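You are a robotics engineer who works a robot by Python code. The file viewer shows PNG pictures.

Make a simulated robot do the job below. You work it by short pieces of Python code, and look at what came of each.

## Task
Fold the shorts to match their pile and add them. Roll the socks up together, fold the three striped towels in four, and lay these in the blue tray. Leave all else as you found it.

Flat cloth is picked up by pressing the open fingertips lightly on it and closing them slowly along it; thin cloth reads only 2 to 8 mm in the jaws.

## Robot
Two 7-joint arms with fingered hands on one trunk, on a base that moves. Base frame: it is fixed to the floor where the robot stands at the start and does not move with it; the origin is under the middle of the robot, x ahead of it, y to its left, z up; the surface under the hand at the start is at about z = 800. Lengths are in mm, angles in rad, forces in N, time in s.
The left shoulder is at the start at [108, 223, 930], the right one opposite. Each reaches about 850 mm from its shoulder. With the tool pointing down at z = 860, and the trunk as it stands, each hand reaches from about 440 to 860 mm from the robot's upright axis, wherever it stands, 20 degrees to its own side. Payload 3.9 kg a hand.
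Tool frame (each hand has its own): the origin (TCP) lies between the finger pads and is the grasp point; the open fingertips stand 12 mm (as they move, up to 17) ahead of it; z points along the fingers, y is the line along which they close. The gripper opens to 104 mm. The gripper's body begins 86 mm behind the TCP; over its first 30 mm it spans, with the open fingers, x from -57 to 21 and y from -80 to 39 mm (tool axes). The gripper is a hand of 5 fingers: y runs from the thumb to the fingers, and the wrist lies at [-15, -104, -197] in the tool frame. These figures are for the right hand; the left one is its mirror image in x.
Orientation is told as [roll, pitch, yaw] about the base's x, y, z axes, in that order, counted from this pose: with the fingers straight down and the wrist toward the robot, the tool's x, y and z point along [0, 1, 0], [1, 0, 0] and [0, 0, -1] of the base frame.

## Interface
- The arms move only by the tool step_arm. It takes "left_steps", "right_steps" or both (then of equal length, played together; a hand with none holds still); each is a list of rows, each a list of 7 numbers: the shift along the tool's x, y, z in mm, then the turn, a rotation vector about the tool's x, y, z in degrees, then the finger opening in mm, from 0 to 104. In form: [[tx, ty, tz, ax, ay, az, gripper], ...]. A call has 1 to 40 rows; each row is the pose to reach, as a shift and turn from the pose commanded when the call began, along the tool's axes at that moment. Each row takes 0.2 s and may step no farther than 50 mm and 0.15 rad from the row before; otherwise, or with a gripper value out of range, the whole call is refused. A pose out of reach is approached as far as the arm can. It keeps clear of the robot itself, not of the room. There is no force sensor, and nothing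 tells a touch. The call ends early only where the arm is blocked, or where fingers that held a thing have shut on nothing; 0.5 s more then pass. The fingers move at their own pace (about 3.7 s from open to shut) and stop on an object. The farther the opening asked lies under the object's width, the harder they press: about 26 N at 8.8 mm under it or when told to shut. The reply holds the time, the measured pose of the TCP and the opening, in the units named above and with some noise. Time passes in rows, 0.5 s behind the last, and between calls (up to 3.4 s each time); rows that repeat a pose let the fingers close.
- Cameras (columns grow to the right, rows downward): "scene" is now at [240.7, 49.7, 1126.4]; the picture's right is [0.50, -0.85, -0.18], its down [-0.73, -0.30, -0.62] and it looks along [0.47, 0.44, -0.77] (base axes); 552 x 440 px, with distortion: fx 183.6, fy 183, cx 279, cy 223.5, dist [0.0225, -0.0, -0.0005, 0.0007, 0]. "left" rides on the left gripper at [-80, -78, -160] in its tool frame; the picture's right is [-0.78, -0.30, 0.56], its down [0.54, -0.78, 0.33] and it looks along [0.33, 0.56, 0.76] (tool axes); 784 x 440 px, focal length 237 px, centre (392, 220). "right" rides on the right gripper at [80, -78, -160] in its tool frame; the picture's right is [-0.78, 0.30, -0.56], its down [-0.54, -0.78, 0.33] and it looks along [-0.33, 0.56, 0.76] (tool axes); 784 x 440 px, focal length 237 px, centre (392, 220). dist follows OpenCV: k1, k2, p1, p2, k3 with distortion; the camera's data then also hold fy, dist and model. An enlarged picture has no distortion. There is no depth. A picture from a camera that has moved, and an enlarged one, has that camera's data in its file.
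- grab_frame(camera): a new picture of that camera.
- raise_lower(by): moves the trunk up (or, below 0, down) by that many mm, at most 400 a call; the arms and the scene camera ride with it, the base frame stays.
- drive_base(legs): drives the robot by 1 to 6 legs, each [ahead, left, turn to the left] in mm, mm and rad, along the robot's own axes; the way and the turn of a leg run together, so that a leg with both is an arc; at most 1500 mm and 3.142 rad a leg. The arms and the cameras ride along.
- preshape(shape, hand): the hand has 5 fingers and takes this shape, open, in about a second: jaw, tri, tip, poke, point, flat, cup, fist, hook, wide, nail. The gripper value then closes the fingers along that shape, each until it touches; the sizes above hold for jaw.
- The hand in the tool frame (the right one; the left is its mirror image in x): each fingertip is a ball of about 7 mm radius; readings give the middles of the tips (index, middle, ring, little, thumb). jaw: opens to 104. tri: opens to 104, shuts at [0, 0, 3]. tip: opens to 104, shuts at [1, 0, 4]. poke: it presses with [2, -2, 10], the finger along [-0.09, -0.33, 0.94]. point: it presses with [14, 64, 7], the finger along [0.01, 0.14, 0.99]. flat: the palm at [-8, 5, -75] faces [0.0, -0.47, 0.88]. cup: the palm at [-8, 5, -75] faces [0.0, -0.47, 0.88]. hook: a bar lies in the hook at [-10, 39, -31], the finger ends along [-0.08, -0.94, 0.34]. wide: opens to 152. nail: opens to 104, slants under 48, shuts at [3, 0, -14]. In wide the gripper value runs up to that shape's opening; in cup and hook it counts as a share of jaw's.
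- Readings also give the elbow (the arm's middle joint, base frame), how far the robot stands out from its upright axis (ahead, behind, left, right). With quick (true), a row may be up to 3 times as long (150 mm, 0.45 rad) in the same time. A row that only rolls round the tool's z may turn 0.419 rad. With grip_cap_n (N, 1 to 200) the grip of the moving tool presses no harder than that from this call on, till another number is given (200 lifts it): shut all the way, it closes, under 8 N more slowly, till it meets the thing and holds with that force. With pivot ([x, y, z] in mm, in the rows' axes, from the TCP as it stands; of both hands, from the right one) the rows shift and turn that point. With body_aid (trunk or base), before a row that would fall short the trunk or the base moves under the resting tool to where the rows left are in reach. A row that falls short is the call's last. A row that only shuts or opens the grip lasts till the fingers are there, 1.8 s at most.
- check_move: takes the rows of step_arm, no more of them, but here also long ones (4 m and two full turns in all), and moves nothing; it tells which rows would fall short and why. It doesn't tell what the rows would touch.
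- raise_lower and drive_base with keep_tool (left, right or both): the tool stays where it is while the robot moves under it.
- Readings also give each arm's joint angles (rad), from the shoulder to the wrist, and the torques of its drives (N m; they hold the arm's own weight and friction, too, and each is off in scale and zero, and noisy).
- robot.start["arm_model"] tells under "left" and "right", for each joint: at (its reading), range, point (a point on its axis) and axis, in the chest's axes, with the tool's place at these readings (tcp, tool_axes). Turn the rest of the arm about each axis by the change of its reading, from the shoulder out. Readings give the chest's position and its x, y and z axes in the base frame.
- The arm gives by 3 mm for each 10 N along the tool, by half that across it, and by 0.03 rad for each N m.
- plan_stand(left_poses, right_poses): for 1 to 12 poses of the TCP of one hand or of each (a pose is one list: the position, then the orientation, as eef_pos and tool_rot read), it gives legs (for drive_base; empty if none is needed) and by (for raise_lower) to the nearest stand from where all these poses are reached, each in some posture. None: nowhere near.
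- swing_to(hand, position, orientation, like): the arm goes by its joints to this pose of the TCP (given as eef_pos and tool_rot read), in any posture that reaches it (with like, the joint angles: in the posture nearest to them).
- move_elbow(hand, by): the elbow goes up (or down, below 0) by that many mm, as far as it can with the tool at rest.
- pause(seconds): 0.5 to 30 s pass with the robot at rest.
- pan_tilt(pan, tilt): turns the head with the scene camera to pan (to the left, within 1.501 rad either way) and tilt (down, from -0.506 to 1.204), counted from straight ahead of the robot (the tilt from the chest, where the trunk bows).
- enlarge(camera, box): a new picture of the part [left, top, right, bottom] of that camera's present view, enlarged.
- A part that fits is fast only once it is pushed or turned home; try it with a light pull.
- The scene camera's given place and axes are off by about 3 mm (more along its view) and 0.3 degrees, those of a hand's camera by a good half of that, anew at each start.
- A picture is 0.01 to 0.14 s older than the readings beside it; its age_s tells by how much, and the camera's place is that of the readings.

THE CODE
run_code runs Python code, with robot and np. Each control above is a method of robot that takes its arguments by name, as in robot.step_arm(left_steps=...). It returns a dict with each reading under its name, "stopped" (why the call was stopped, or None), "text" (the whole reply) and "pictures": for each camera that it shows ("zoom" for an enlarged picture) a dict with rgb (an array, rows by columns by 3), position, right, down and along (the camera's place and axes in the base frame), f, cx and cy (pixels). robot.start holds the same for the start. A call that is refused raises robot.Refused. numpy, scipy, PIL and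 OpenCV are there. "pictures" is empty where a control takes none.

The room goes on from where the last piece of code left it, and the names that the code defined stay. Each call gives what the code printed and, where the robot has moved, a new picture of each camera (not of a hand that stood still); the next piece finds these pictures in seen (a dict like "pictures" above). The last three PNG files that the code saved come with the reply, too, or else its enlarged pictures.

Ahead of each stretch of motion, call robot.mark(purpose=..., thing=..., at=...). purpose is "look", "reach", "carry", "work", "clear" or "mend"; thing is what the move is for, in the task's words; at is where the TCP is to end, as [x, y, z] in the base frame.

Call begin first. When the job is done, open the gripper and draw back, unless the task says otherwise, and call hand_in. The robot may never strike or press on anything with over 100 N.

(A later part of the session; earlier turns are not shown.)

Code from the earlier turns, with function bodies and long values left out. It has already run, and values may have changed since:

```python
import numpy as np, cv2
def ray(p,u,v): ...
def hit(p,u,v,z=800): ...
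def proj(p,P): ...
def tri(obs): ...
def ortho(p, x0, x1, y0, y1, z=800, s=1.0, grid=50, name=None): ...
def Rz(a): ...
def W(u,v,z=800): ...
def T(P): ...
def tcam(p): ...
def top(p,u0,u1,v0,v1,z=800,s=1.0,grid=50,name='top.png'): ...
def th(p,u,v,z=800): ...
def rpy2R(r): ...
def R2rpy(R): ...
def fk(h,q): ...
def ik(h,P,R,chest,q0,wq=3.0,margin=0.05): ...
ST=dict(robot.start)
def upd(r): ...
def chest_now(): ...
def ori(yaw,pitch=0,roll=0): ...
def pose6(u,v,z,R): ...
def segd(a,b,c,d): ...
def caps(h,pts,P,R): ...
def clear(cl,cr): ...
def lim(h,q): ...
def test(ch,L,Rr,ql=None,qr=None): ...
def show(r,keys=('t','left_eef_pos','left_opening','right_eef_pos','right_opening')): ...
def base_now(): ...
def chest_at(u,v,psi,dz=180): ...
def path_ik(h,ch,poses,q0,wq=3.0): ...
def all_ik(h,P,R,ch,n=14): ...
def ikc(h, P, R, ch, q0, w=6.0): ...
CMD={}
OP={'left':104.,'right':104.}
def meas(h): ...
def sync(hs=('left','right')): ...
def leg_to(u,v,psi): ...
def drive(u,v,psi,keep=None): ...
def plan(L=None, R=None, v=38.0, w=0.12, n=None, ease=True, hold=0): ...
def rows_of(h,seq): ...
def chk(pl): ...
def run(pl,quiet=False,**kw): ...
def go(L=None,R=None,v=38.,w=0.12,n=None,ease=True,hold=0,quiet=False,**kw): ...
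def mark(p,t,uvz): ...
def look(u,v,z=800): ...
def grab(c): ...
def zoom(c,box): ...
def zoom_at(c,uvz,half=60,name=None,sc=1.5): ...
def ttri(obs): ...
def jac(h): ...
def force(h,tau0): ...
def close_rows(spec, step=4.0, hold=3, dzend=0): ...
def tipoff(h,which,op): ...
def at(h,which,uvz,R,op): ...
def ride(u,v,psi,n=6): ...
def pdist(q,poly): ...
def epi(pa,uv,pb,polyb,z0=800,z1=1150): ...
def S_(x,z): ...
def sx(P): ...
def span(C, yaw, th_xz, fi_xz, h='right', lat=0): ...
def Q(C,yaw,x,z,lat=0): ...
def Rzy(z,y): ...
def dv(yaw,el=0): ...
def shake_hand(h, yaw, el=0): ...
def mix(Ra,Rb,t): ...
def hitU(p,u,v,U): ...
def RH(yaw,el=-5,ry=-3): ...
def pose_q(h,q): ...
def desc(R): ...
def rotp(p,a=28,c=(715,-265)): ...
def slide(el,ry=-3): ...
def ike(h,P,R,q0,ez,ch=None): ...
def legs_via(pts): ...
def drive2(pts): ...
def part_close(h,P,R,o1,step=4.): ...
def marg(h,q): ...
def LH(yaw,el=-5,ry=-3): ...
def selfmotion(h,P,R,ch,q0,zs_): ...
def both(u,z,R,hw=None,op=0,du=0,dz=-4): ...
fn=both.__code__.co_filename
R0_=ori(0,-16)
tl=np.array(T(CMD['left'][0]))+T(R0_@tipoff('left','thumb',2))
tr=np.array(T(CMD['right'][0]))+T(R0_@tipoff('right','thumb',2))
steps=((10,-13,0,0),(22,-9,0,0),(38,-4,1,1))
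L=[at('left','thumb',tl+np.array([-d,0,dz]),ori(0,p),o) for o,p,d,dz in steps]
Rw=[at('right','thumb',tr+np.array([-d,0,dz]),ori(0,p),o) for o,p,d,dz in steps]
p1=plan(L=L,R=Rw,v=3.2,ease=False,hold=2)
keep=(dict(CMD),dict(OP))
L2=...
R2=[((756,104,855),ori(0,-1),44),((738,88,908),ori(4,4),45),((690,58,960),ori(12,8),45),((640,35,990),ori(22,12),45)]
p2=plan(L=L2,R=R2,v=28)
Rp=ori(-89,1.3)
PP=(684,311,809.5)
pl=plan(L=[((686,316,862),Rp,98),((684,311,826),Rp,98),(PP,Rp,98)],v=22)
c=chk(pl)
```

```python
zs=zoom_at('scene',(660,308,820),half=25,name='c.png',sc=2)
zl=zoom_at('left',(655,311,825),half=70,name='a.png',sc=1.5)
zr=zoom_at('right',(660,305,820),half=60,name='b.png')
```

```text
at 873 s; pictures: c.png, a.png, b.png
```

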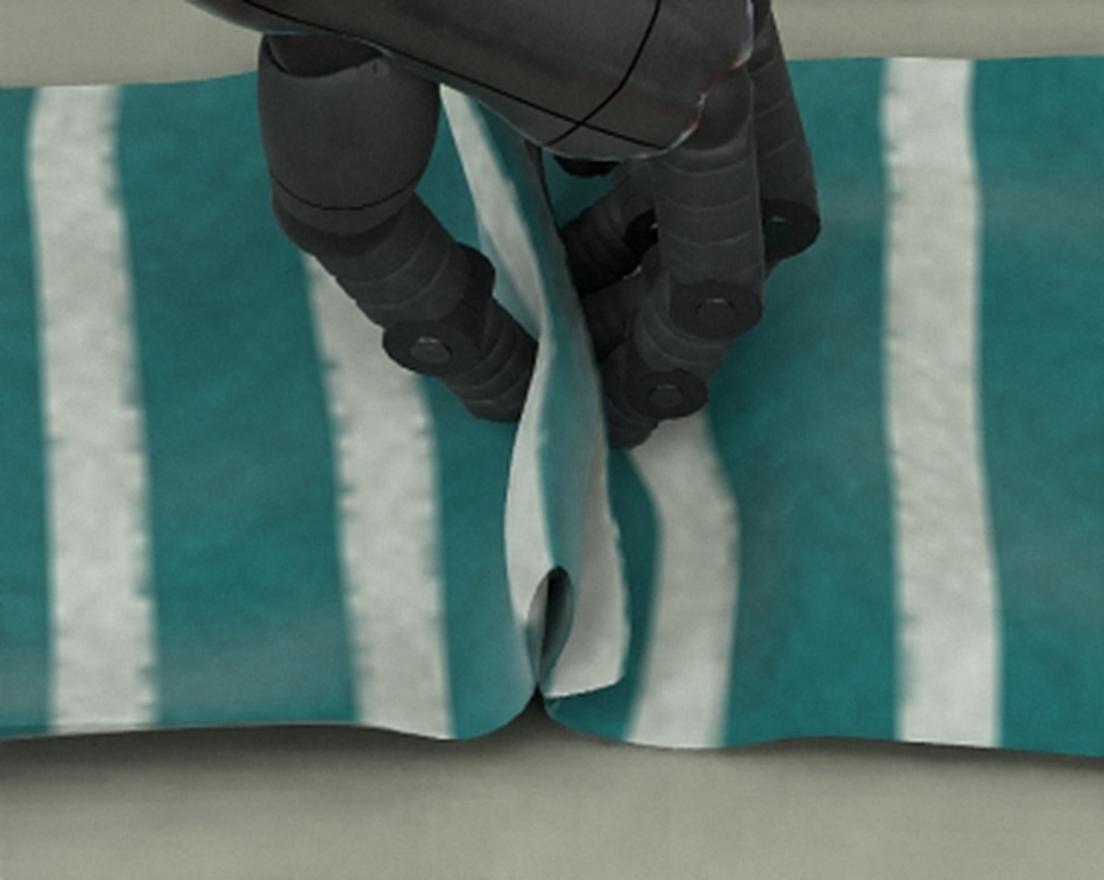

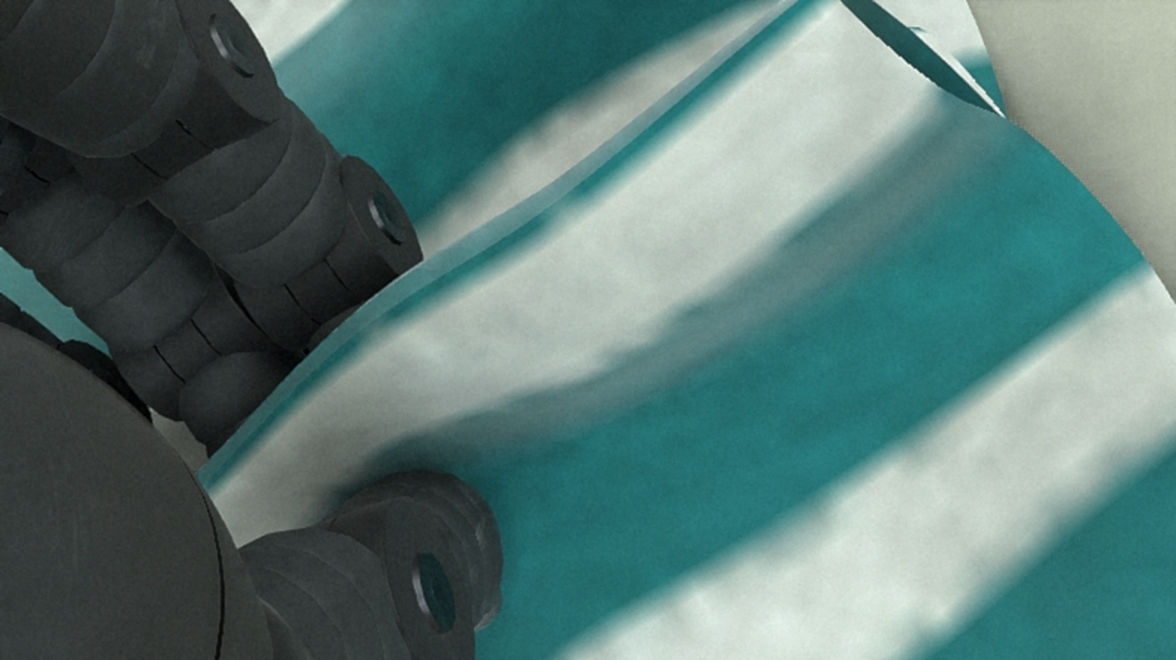

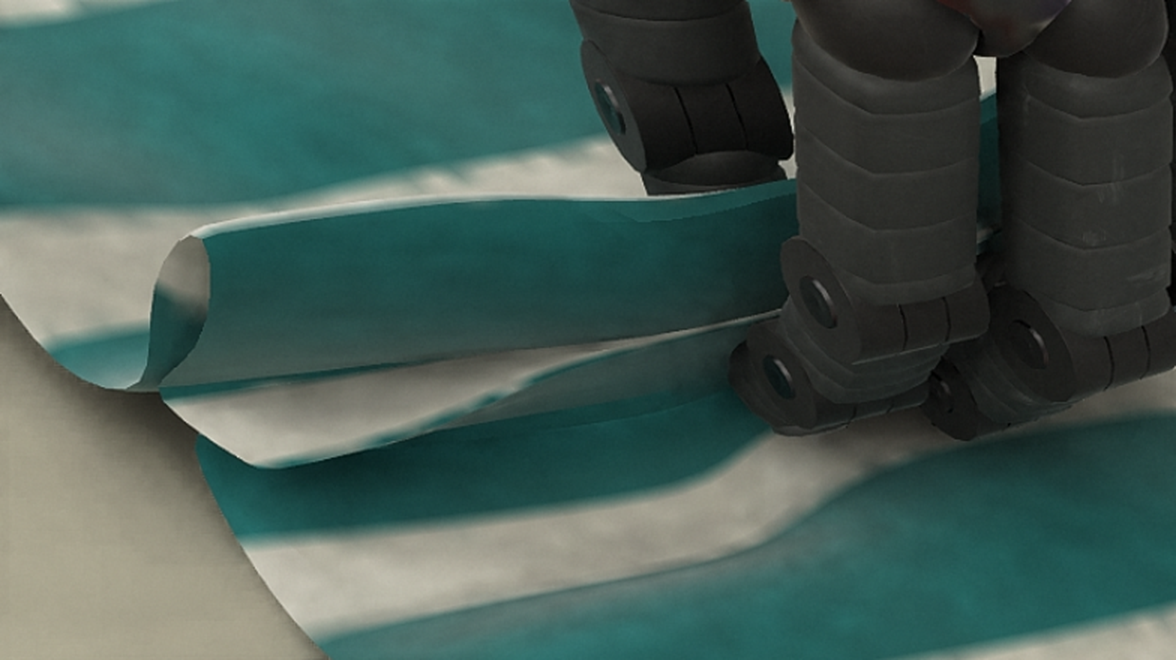

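```python
mark('mend','teal striped towel',(684,311,826))
seq=[(W(*PP),Rp,o) for o in list(np.arange(16,104.1,5.5))+[104,104]]
r=run({'left':seq},grip_cap_n=200)
zs=zoom_at('scene',(690,303,810),half=85,name='c.png',sc=2)
top(zs,560,820,30,570,z=806,s=2.4,name='a.png')
zr=zoom_at('right',(690,305,820),half=120,name='b.png')
```

```text
t=883.1 | L [684.4 310.9 811.7] op 92.0 | R [640.   36.1 990.1] op 43.9
    left meas-cmd [ 0.4 -0.1  2.2] rot [-0.1 -0.3  0. ] q [1.36, 0.255, -1.454, 0.923, 1.915, -1.056, -1.086] elbow [ 447.  591. 1051.]
at 887 s; pictures: scene, left, c.png, a.png, b.png
```

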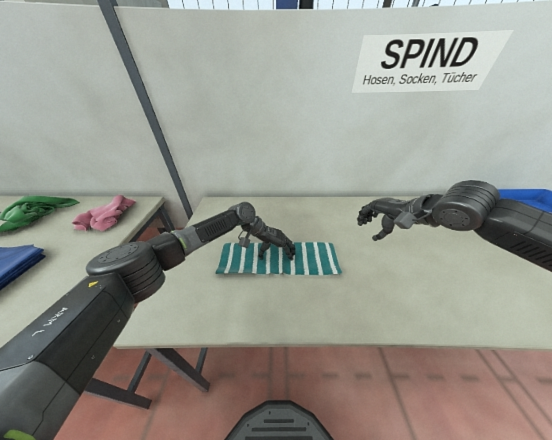

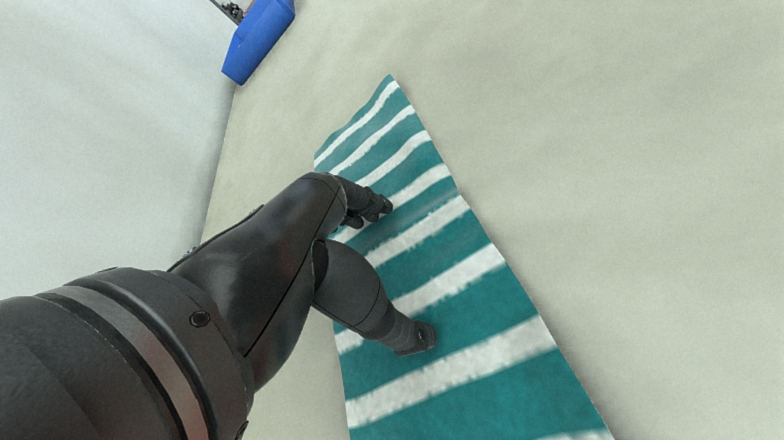

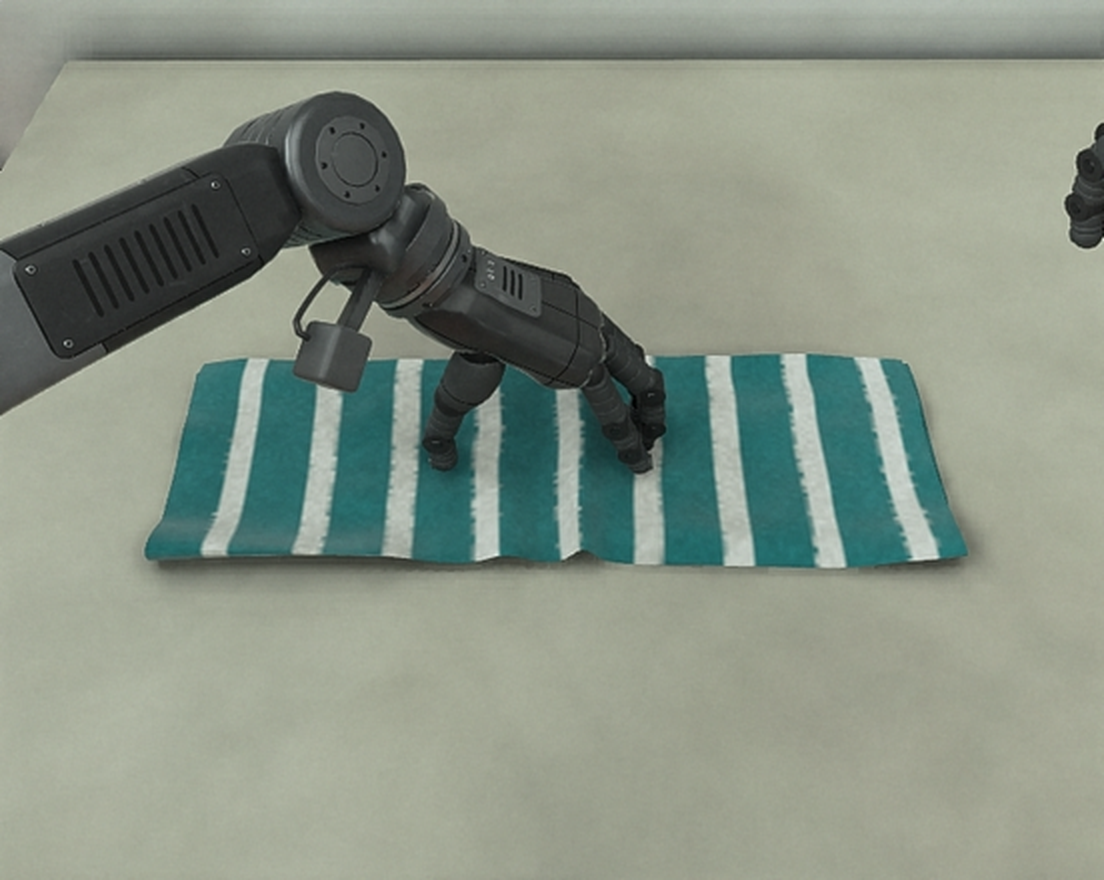

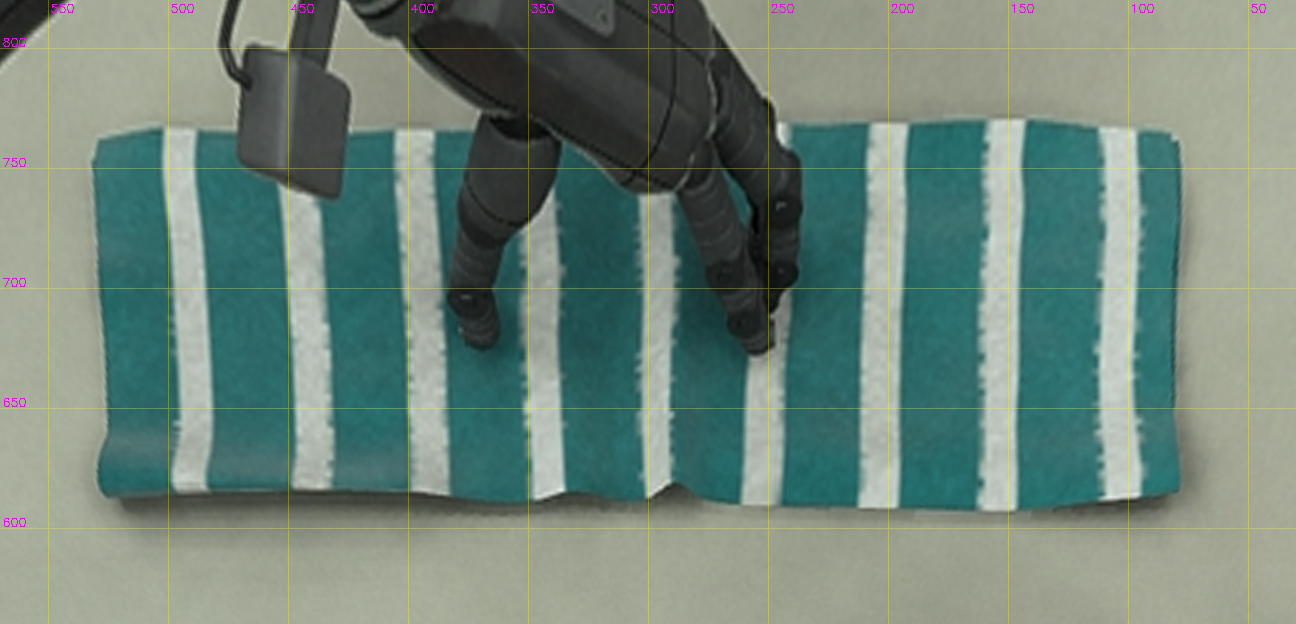

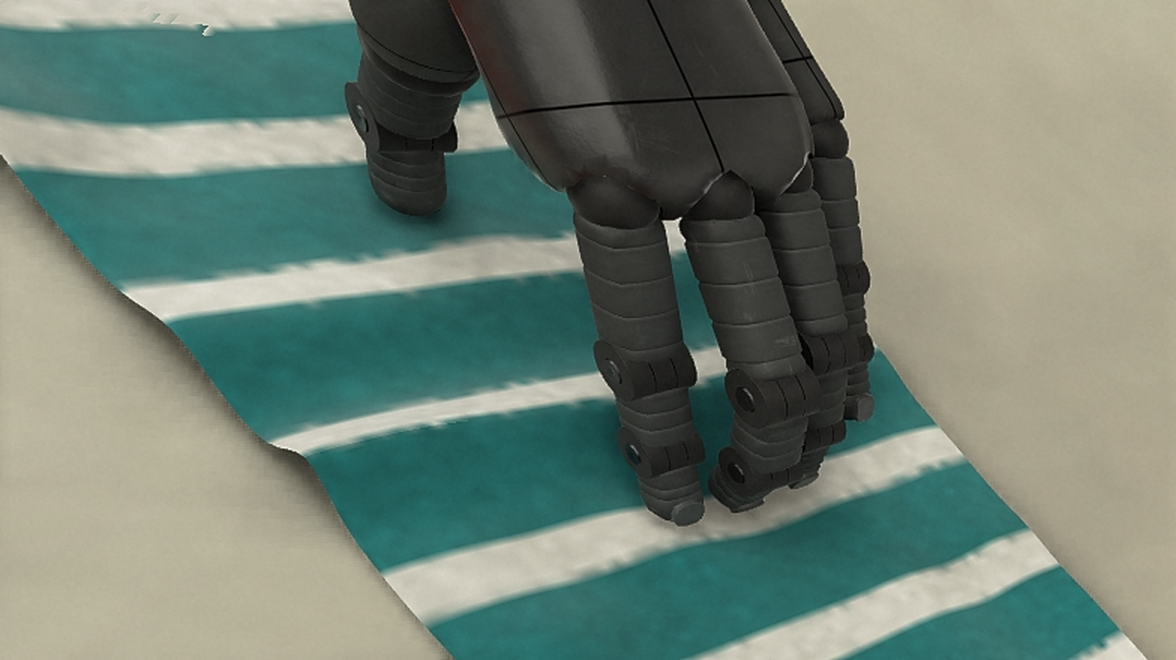

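```python
PP2=(683,298,809.5)
mark('mend','teal striped towel',PP2)
pl=plan(L=[((684,310,826),Rp,104),((683,302,832),Rp,74),((683,298,826),Rp,74),(PP2,Rp,74)],v=5.5,ease=False,hold=1)
print(len(pl['left']))
c=chk(pl)
if 'short' not in c['text']:
    run(pl)
    print(ST['left_fingertips'])
    mark('work','teal striped towel',PP2)
    r=run(close_rows({'left':(PP2,PP2,Rp)},step=4.5,hold=3))
    print(ST['left_fingertips'])
    zs=zoom_at('scene',(690,303,810),half=85)
    top(zs,560,820,30,570,z=806,s=2.4,name='a.png')
    zs=zoom_at('scene',(660,298,820),half=30,name='c.png',sc=2)
    zr=zoom_at('right',(670,300,820),half=90,name='b.png')
```

```text
11
CHECK: every row is in reach
left fingertips at the last pose, as now bent (base frame): [[532.0, 485.0, 808.0], [549.0, 491.0, 807.0], [563.0, 497.0, 811.0], [576.0, 505.0, 830.0], [491.0, 591.0, 807.0]]
t=890.6 | L [683.5 297.  812.5] op 73.1 | R [640.   36.  989.9] op 43.9
    left meas-cmd [ 0.5 -1.   3. ] rot [ 0.3 -0.2 -0.2] q [1.374, 0.223, -1.475, 0.906, 1.92, -1.047, -1.07] elbow [ 450.3  580.9 1053. ]
[[-5.5, 44.3, 4.2], [10.5, 44.4, 3.9], [27.0, 44.0, -0.1], [41.4, 43.1, -12.4], [1.9, -46.0, 2.1]]
t=898.6 | L [682.4 297.2 812.8] op 8.4 | R [639.3  36.7 990.3] op 43.9
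    left meas-cmd [-0.6 -0.8  3.3] rot [-0.2 -0.2 -0.2] q [1.368, 0.227, -1.471, 0.909, 1.925, -1.045, -1.075] elbow [ 449.8  582.2 1052. ]
[[-4.2, 11.2, 4.2], [11.3, 12.8, 2.5], [27.6, 9.2, -0.2], [43.3, 10.5, -12.2], [1.9, -3.0, -0.8]]
at 899 s; pictures: scene, left, a.png, c.png, b.png
```

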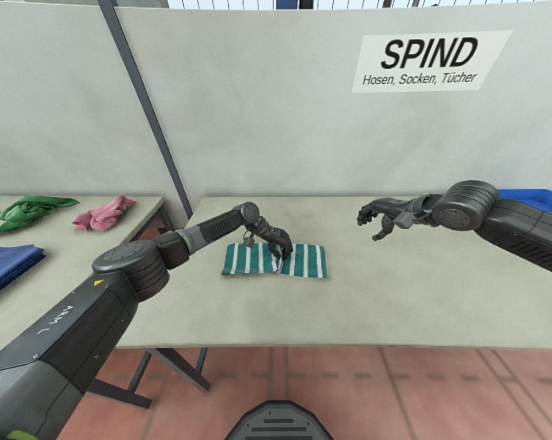

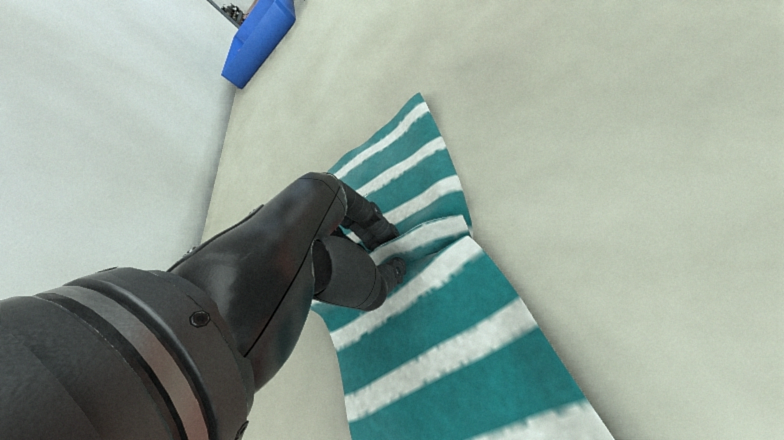

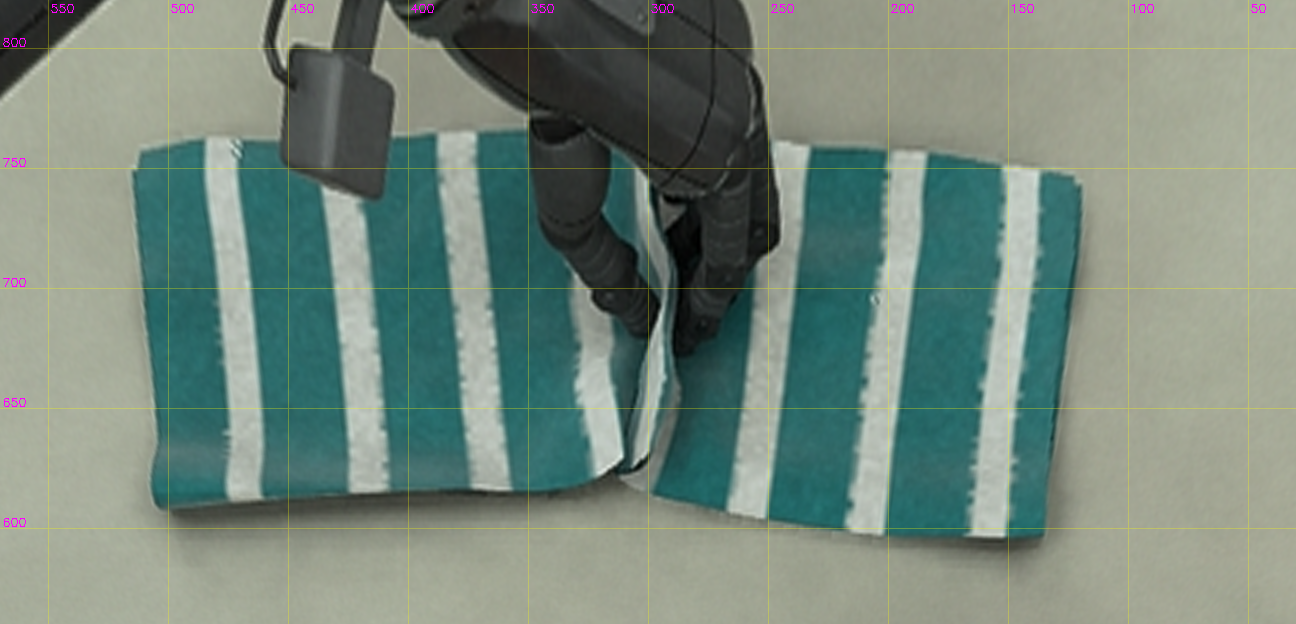

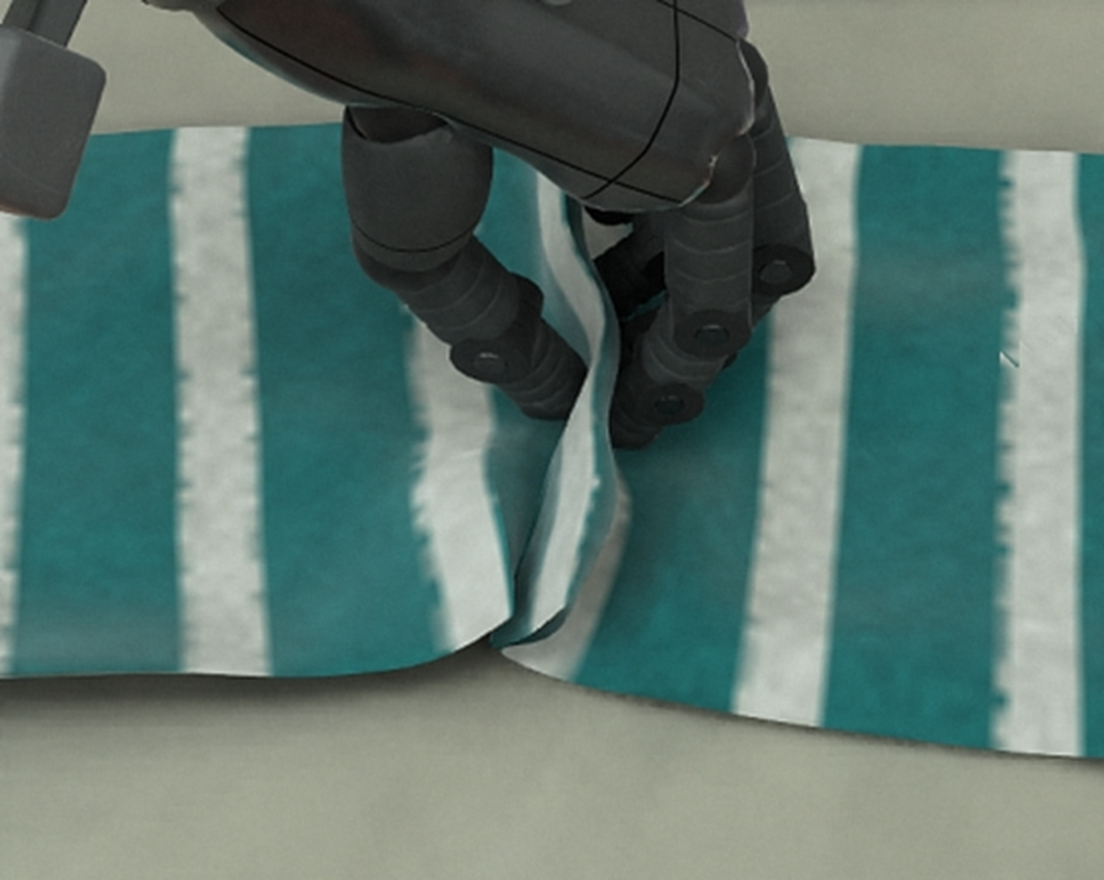

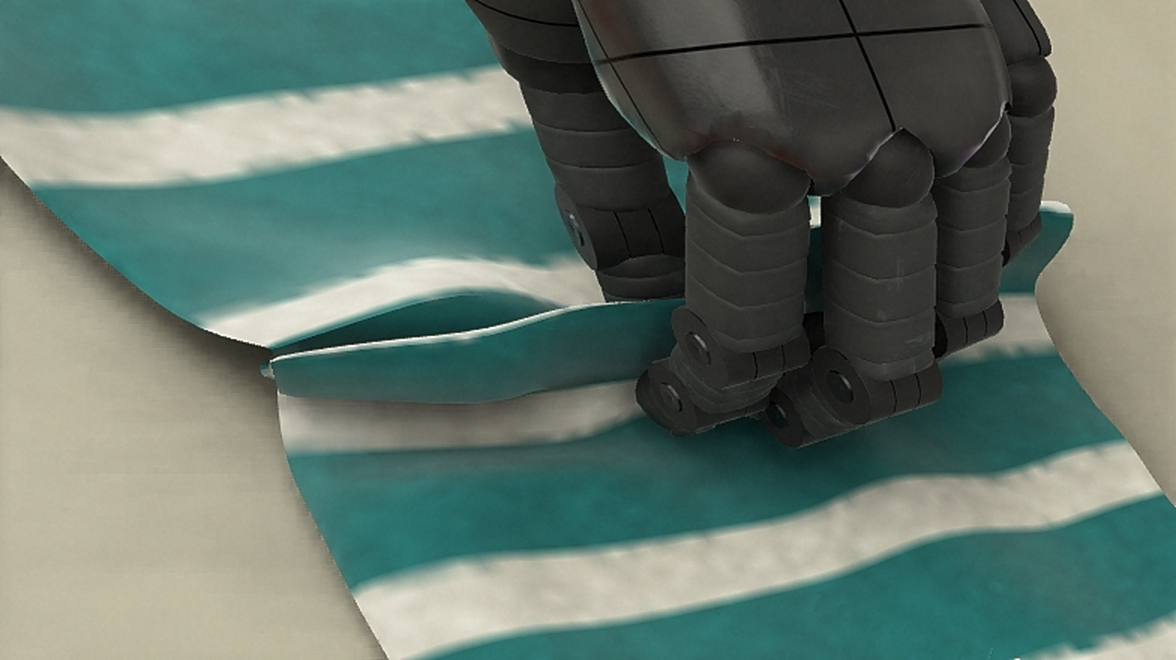

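```python
mark('mend','teal striped towel',PP2)
seq=[(W(*PP2),Rp,o) for o in list(np.arange(14,56.1,6))+[56,56,56]]
r=run({'left':seq})
zs=zoom_at('scene',(690,303,810),half=85)
print(robot.check_move(left_steps=[[0,0,0,0,0,0,56]])['text'][:10])
top(zs,560,820,30,570,z=806,s=2.4,name='a.png')
zs=zoom_at('scene',(660,298,820),half=30,name='c.png',sc=2)
zr=zoom_at('right',(670,300,820),half=90,name='b.png')
```

```text
t=902.2 | L [683.5 297.9 812.4] op 36.8 | R [639.7  36.5 990. ] op 43.9
    left meas-cmd [ 0.5 -0.1  2.9] rot [ 0.2 -0.2 -0.1] q [1.372, 0.225, -1.475, 0.909, 1.92, -1.045, -1.07] elbow [ 449.4  581.3 1053. ]
every row
at 902 s; pictures: scene, left, a.png, c.png, b.png
```

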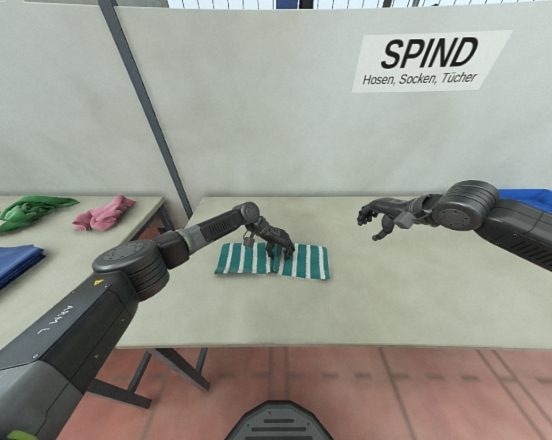

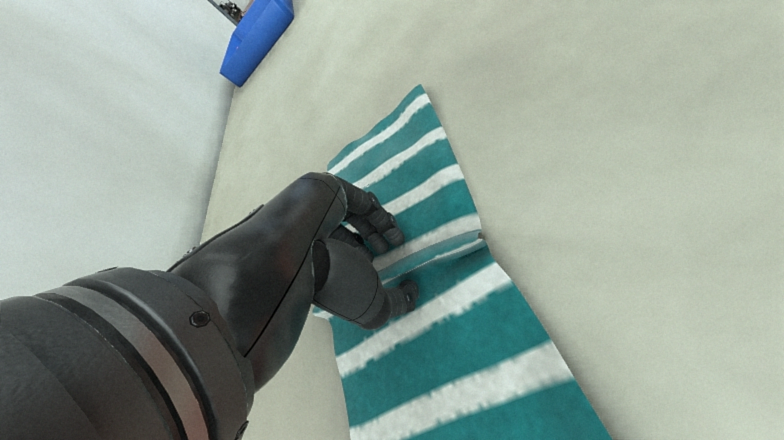

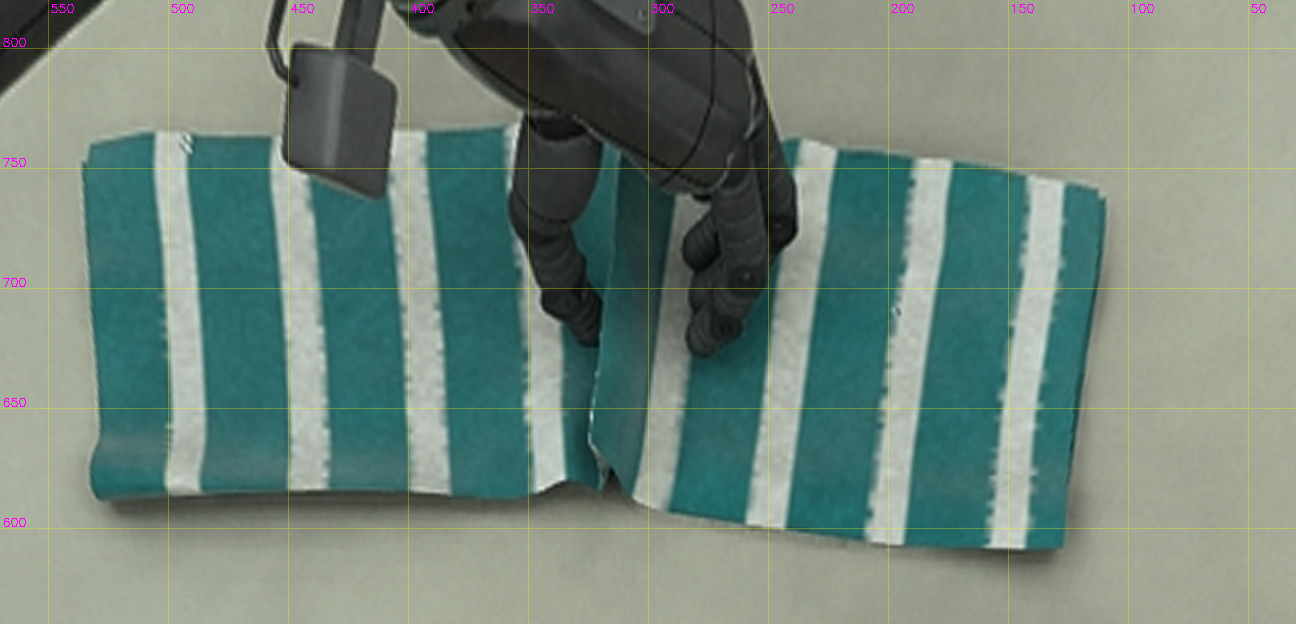

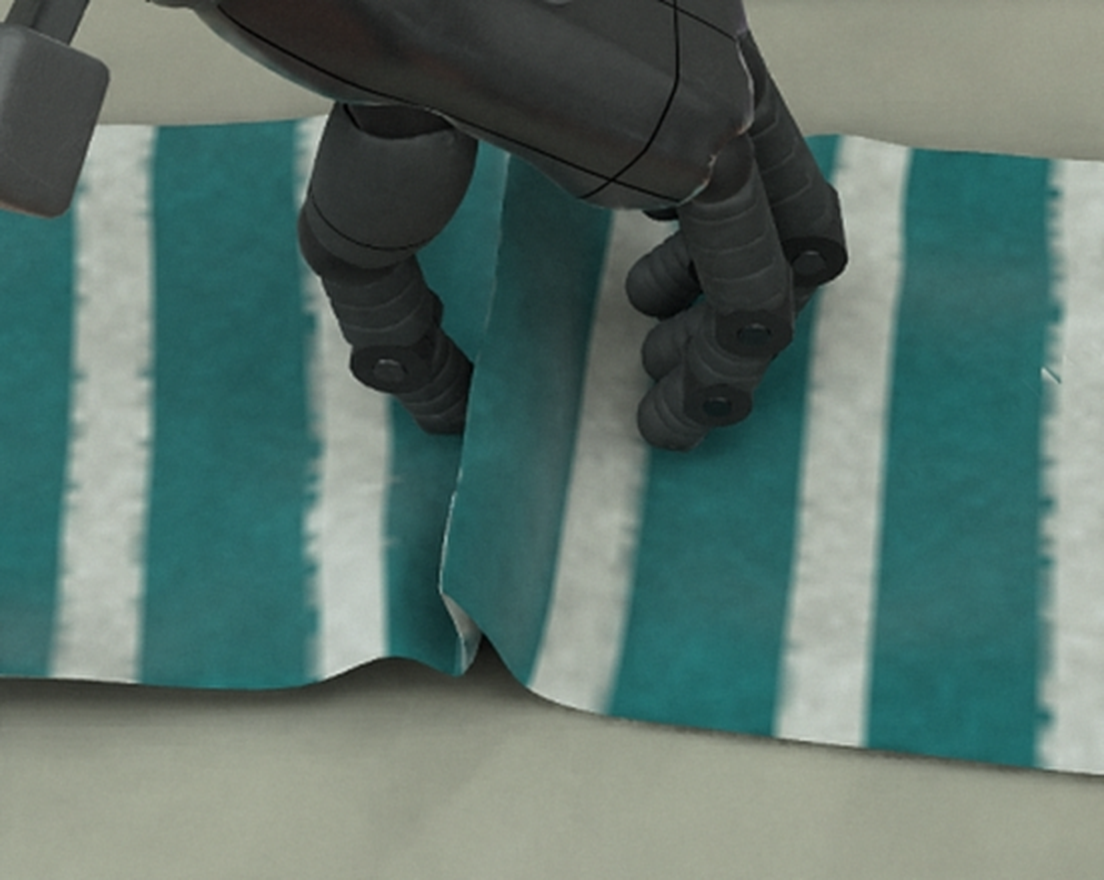

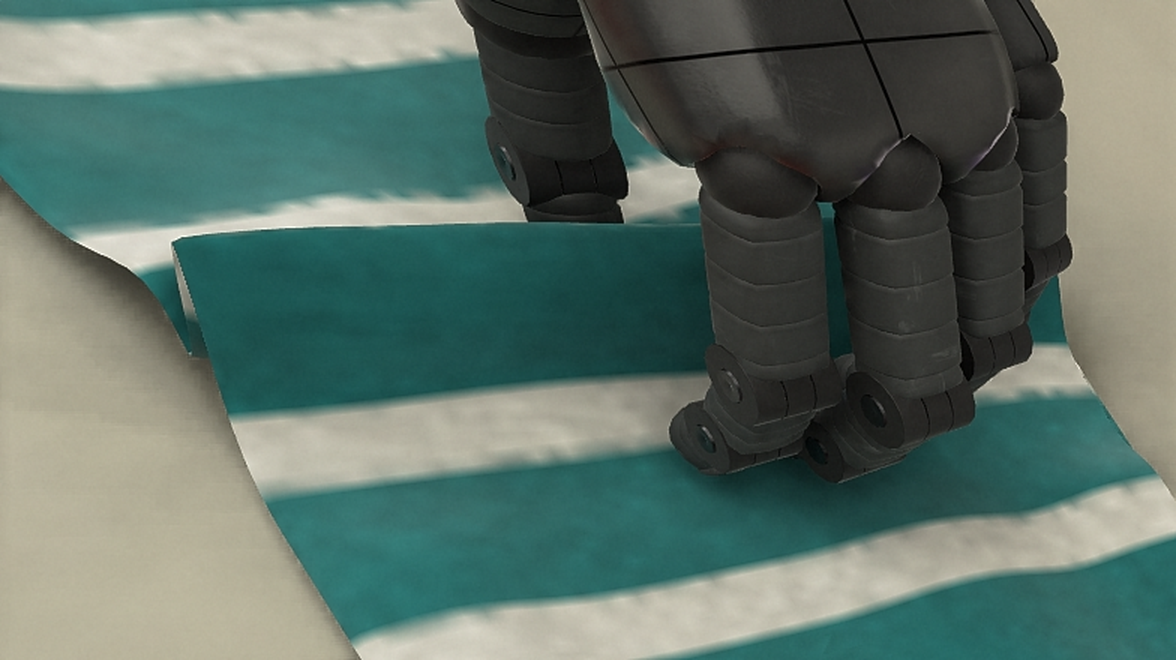

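```python
r=robot.grab_frame(camera='scene'); print(r['text'][:700])
zs=zoom_at('scene',(690,303,810),half=85)
top(zs,560,820,30,570,z=806,s=2.4,name='a.png')
zs=zoom_at('scene',(660,298,820),half=30,name='c.png',sc=2)
zr=zoom_at('right',(670,300,820),half=90,name='b.png')
```

```text
taken
at 902 s; pictures: a.png, c.png, b.png
```

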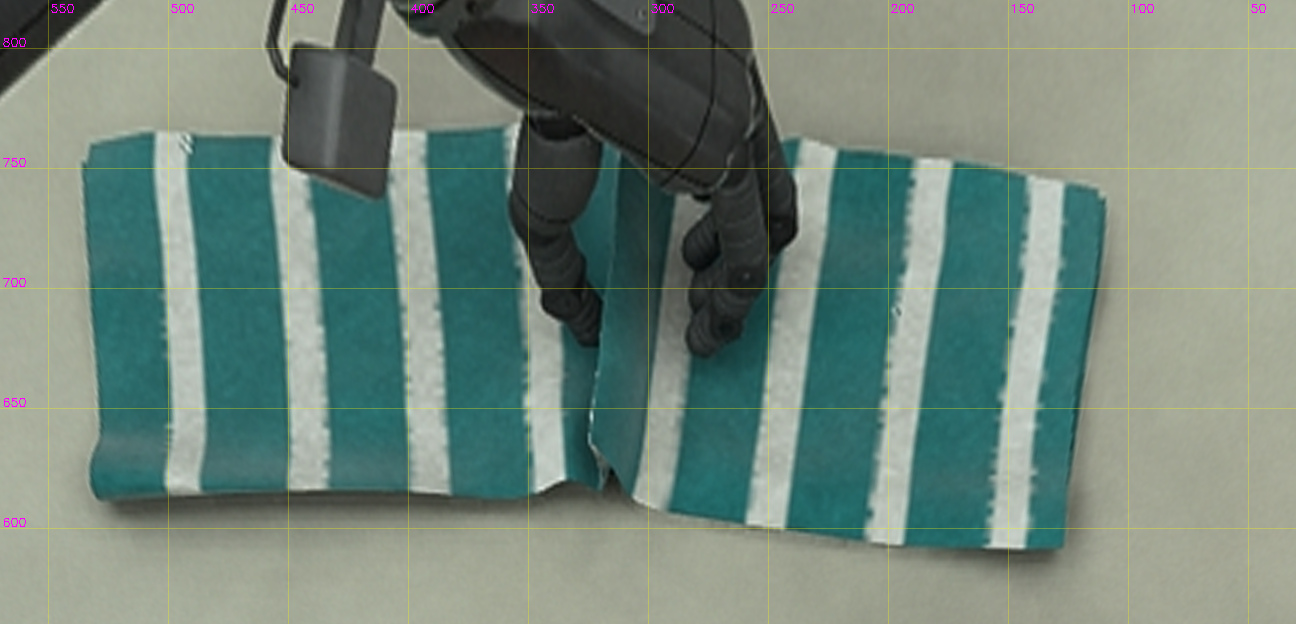

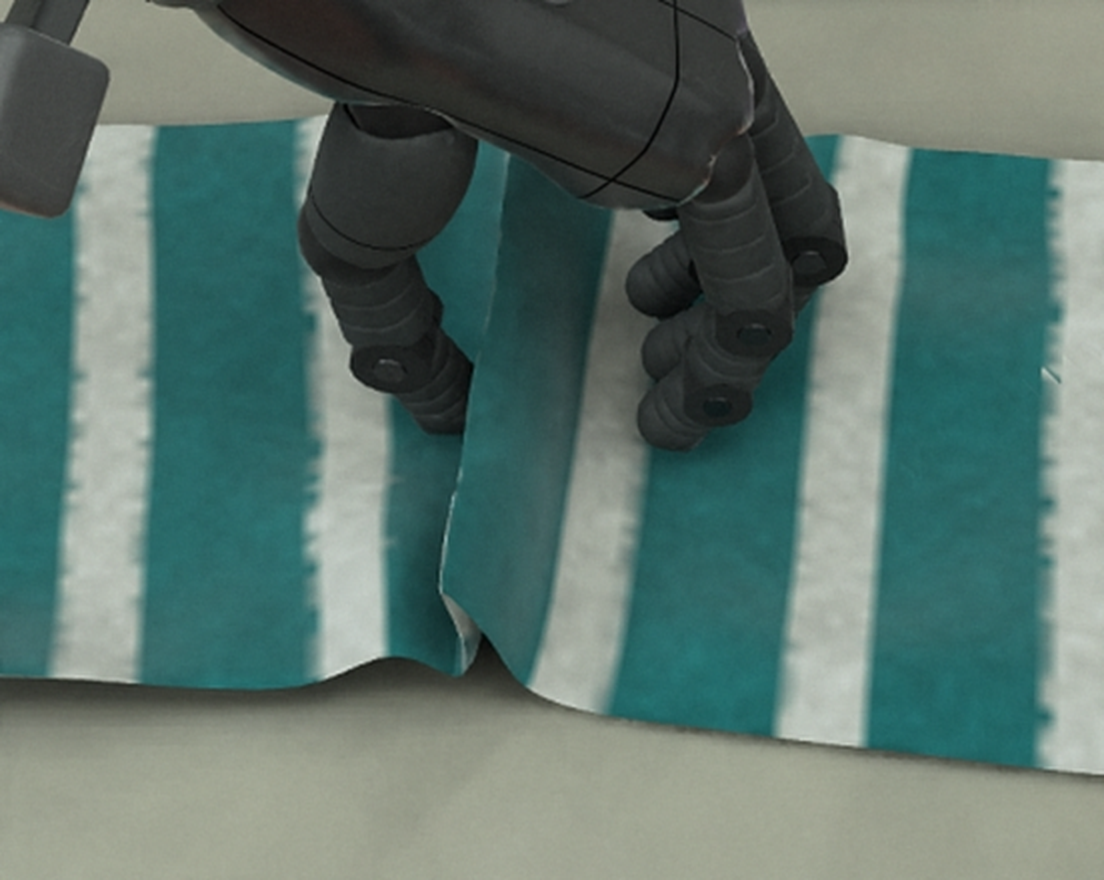

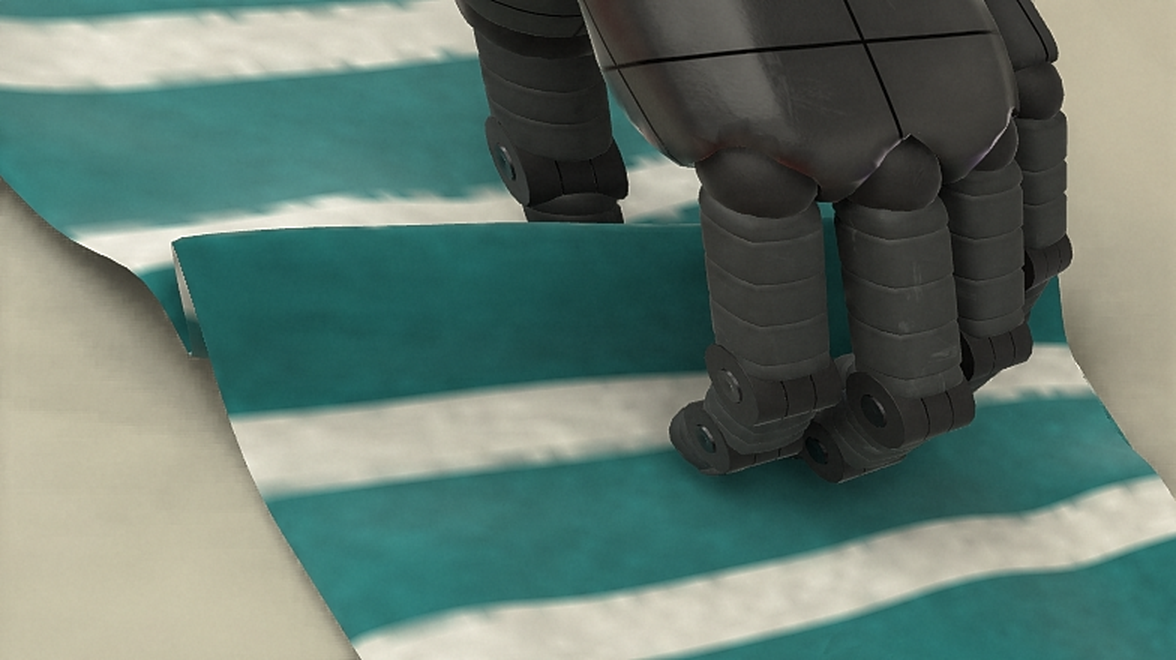

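```python
seq=[(W(*PP2),Rp,o) for o in (62,68,74,80,86,86)]
r=run({'left':seq})
zs=zoom_at('scene',(690,303,810),half=85)
top(zs,560,820,30,570,z=806,s=2.4,name='a.png')
zs=zoom_at('scene',(660,298,820),half=30,name='c.png',sc=2)
zr=zoom_at('right',(670,300,820),half=90,name='b.png')
```

```text
t=904.8 | L [683.4 298.9 813.2] op 88.2 | R [639.5  37.  990.4] op 43.9
    left meas-cmd [0.4 0.9 3.7] rot [ 0.5 -0.1  0. ] q [1.375, 0.225, -1.477, 0.908, 1.916, -1.047, -1.065] elbow [ 450.3  580.9 1054. ]
at 905 s; pictures: scene, left, a.png, c.png, b.png
```

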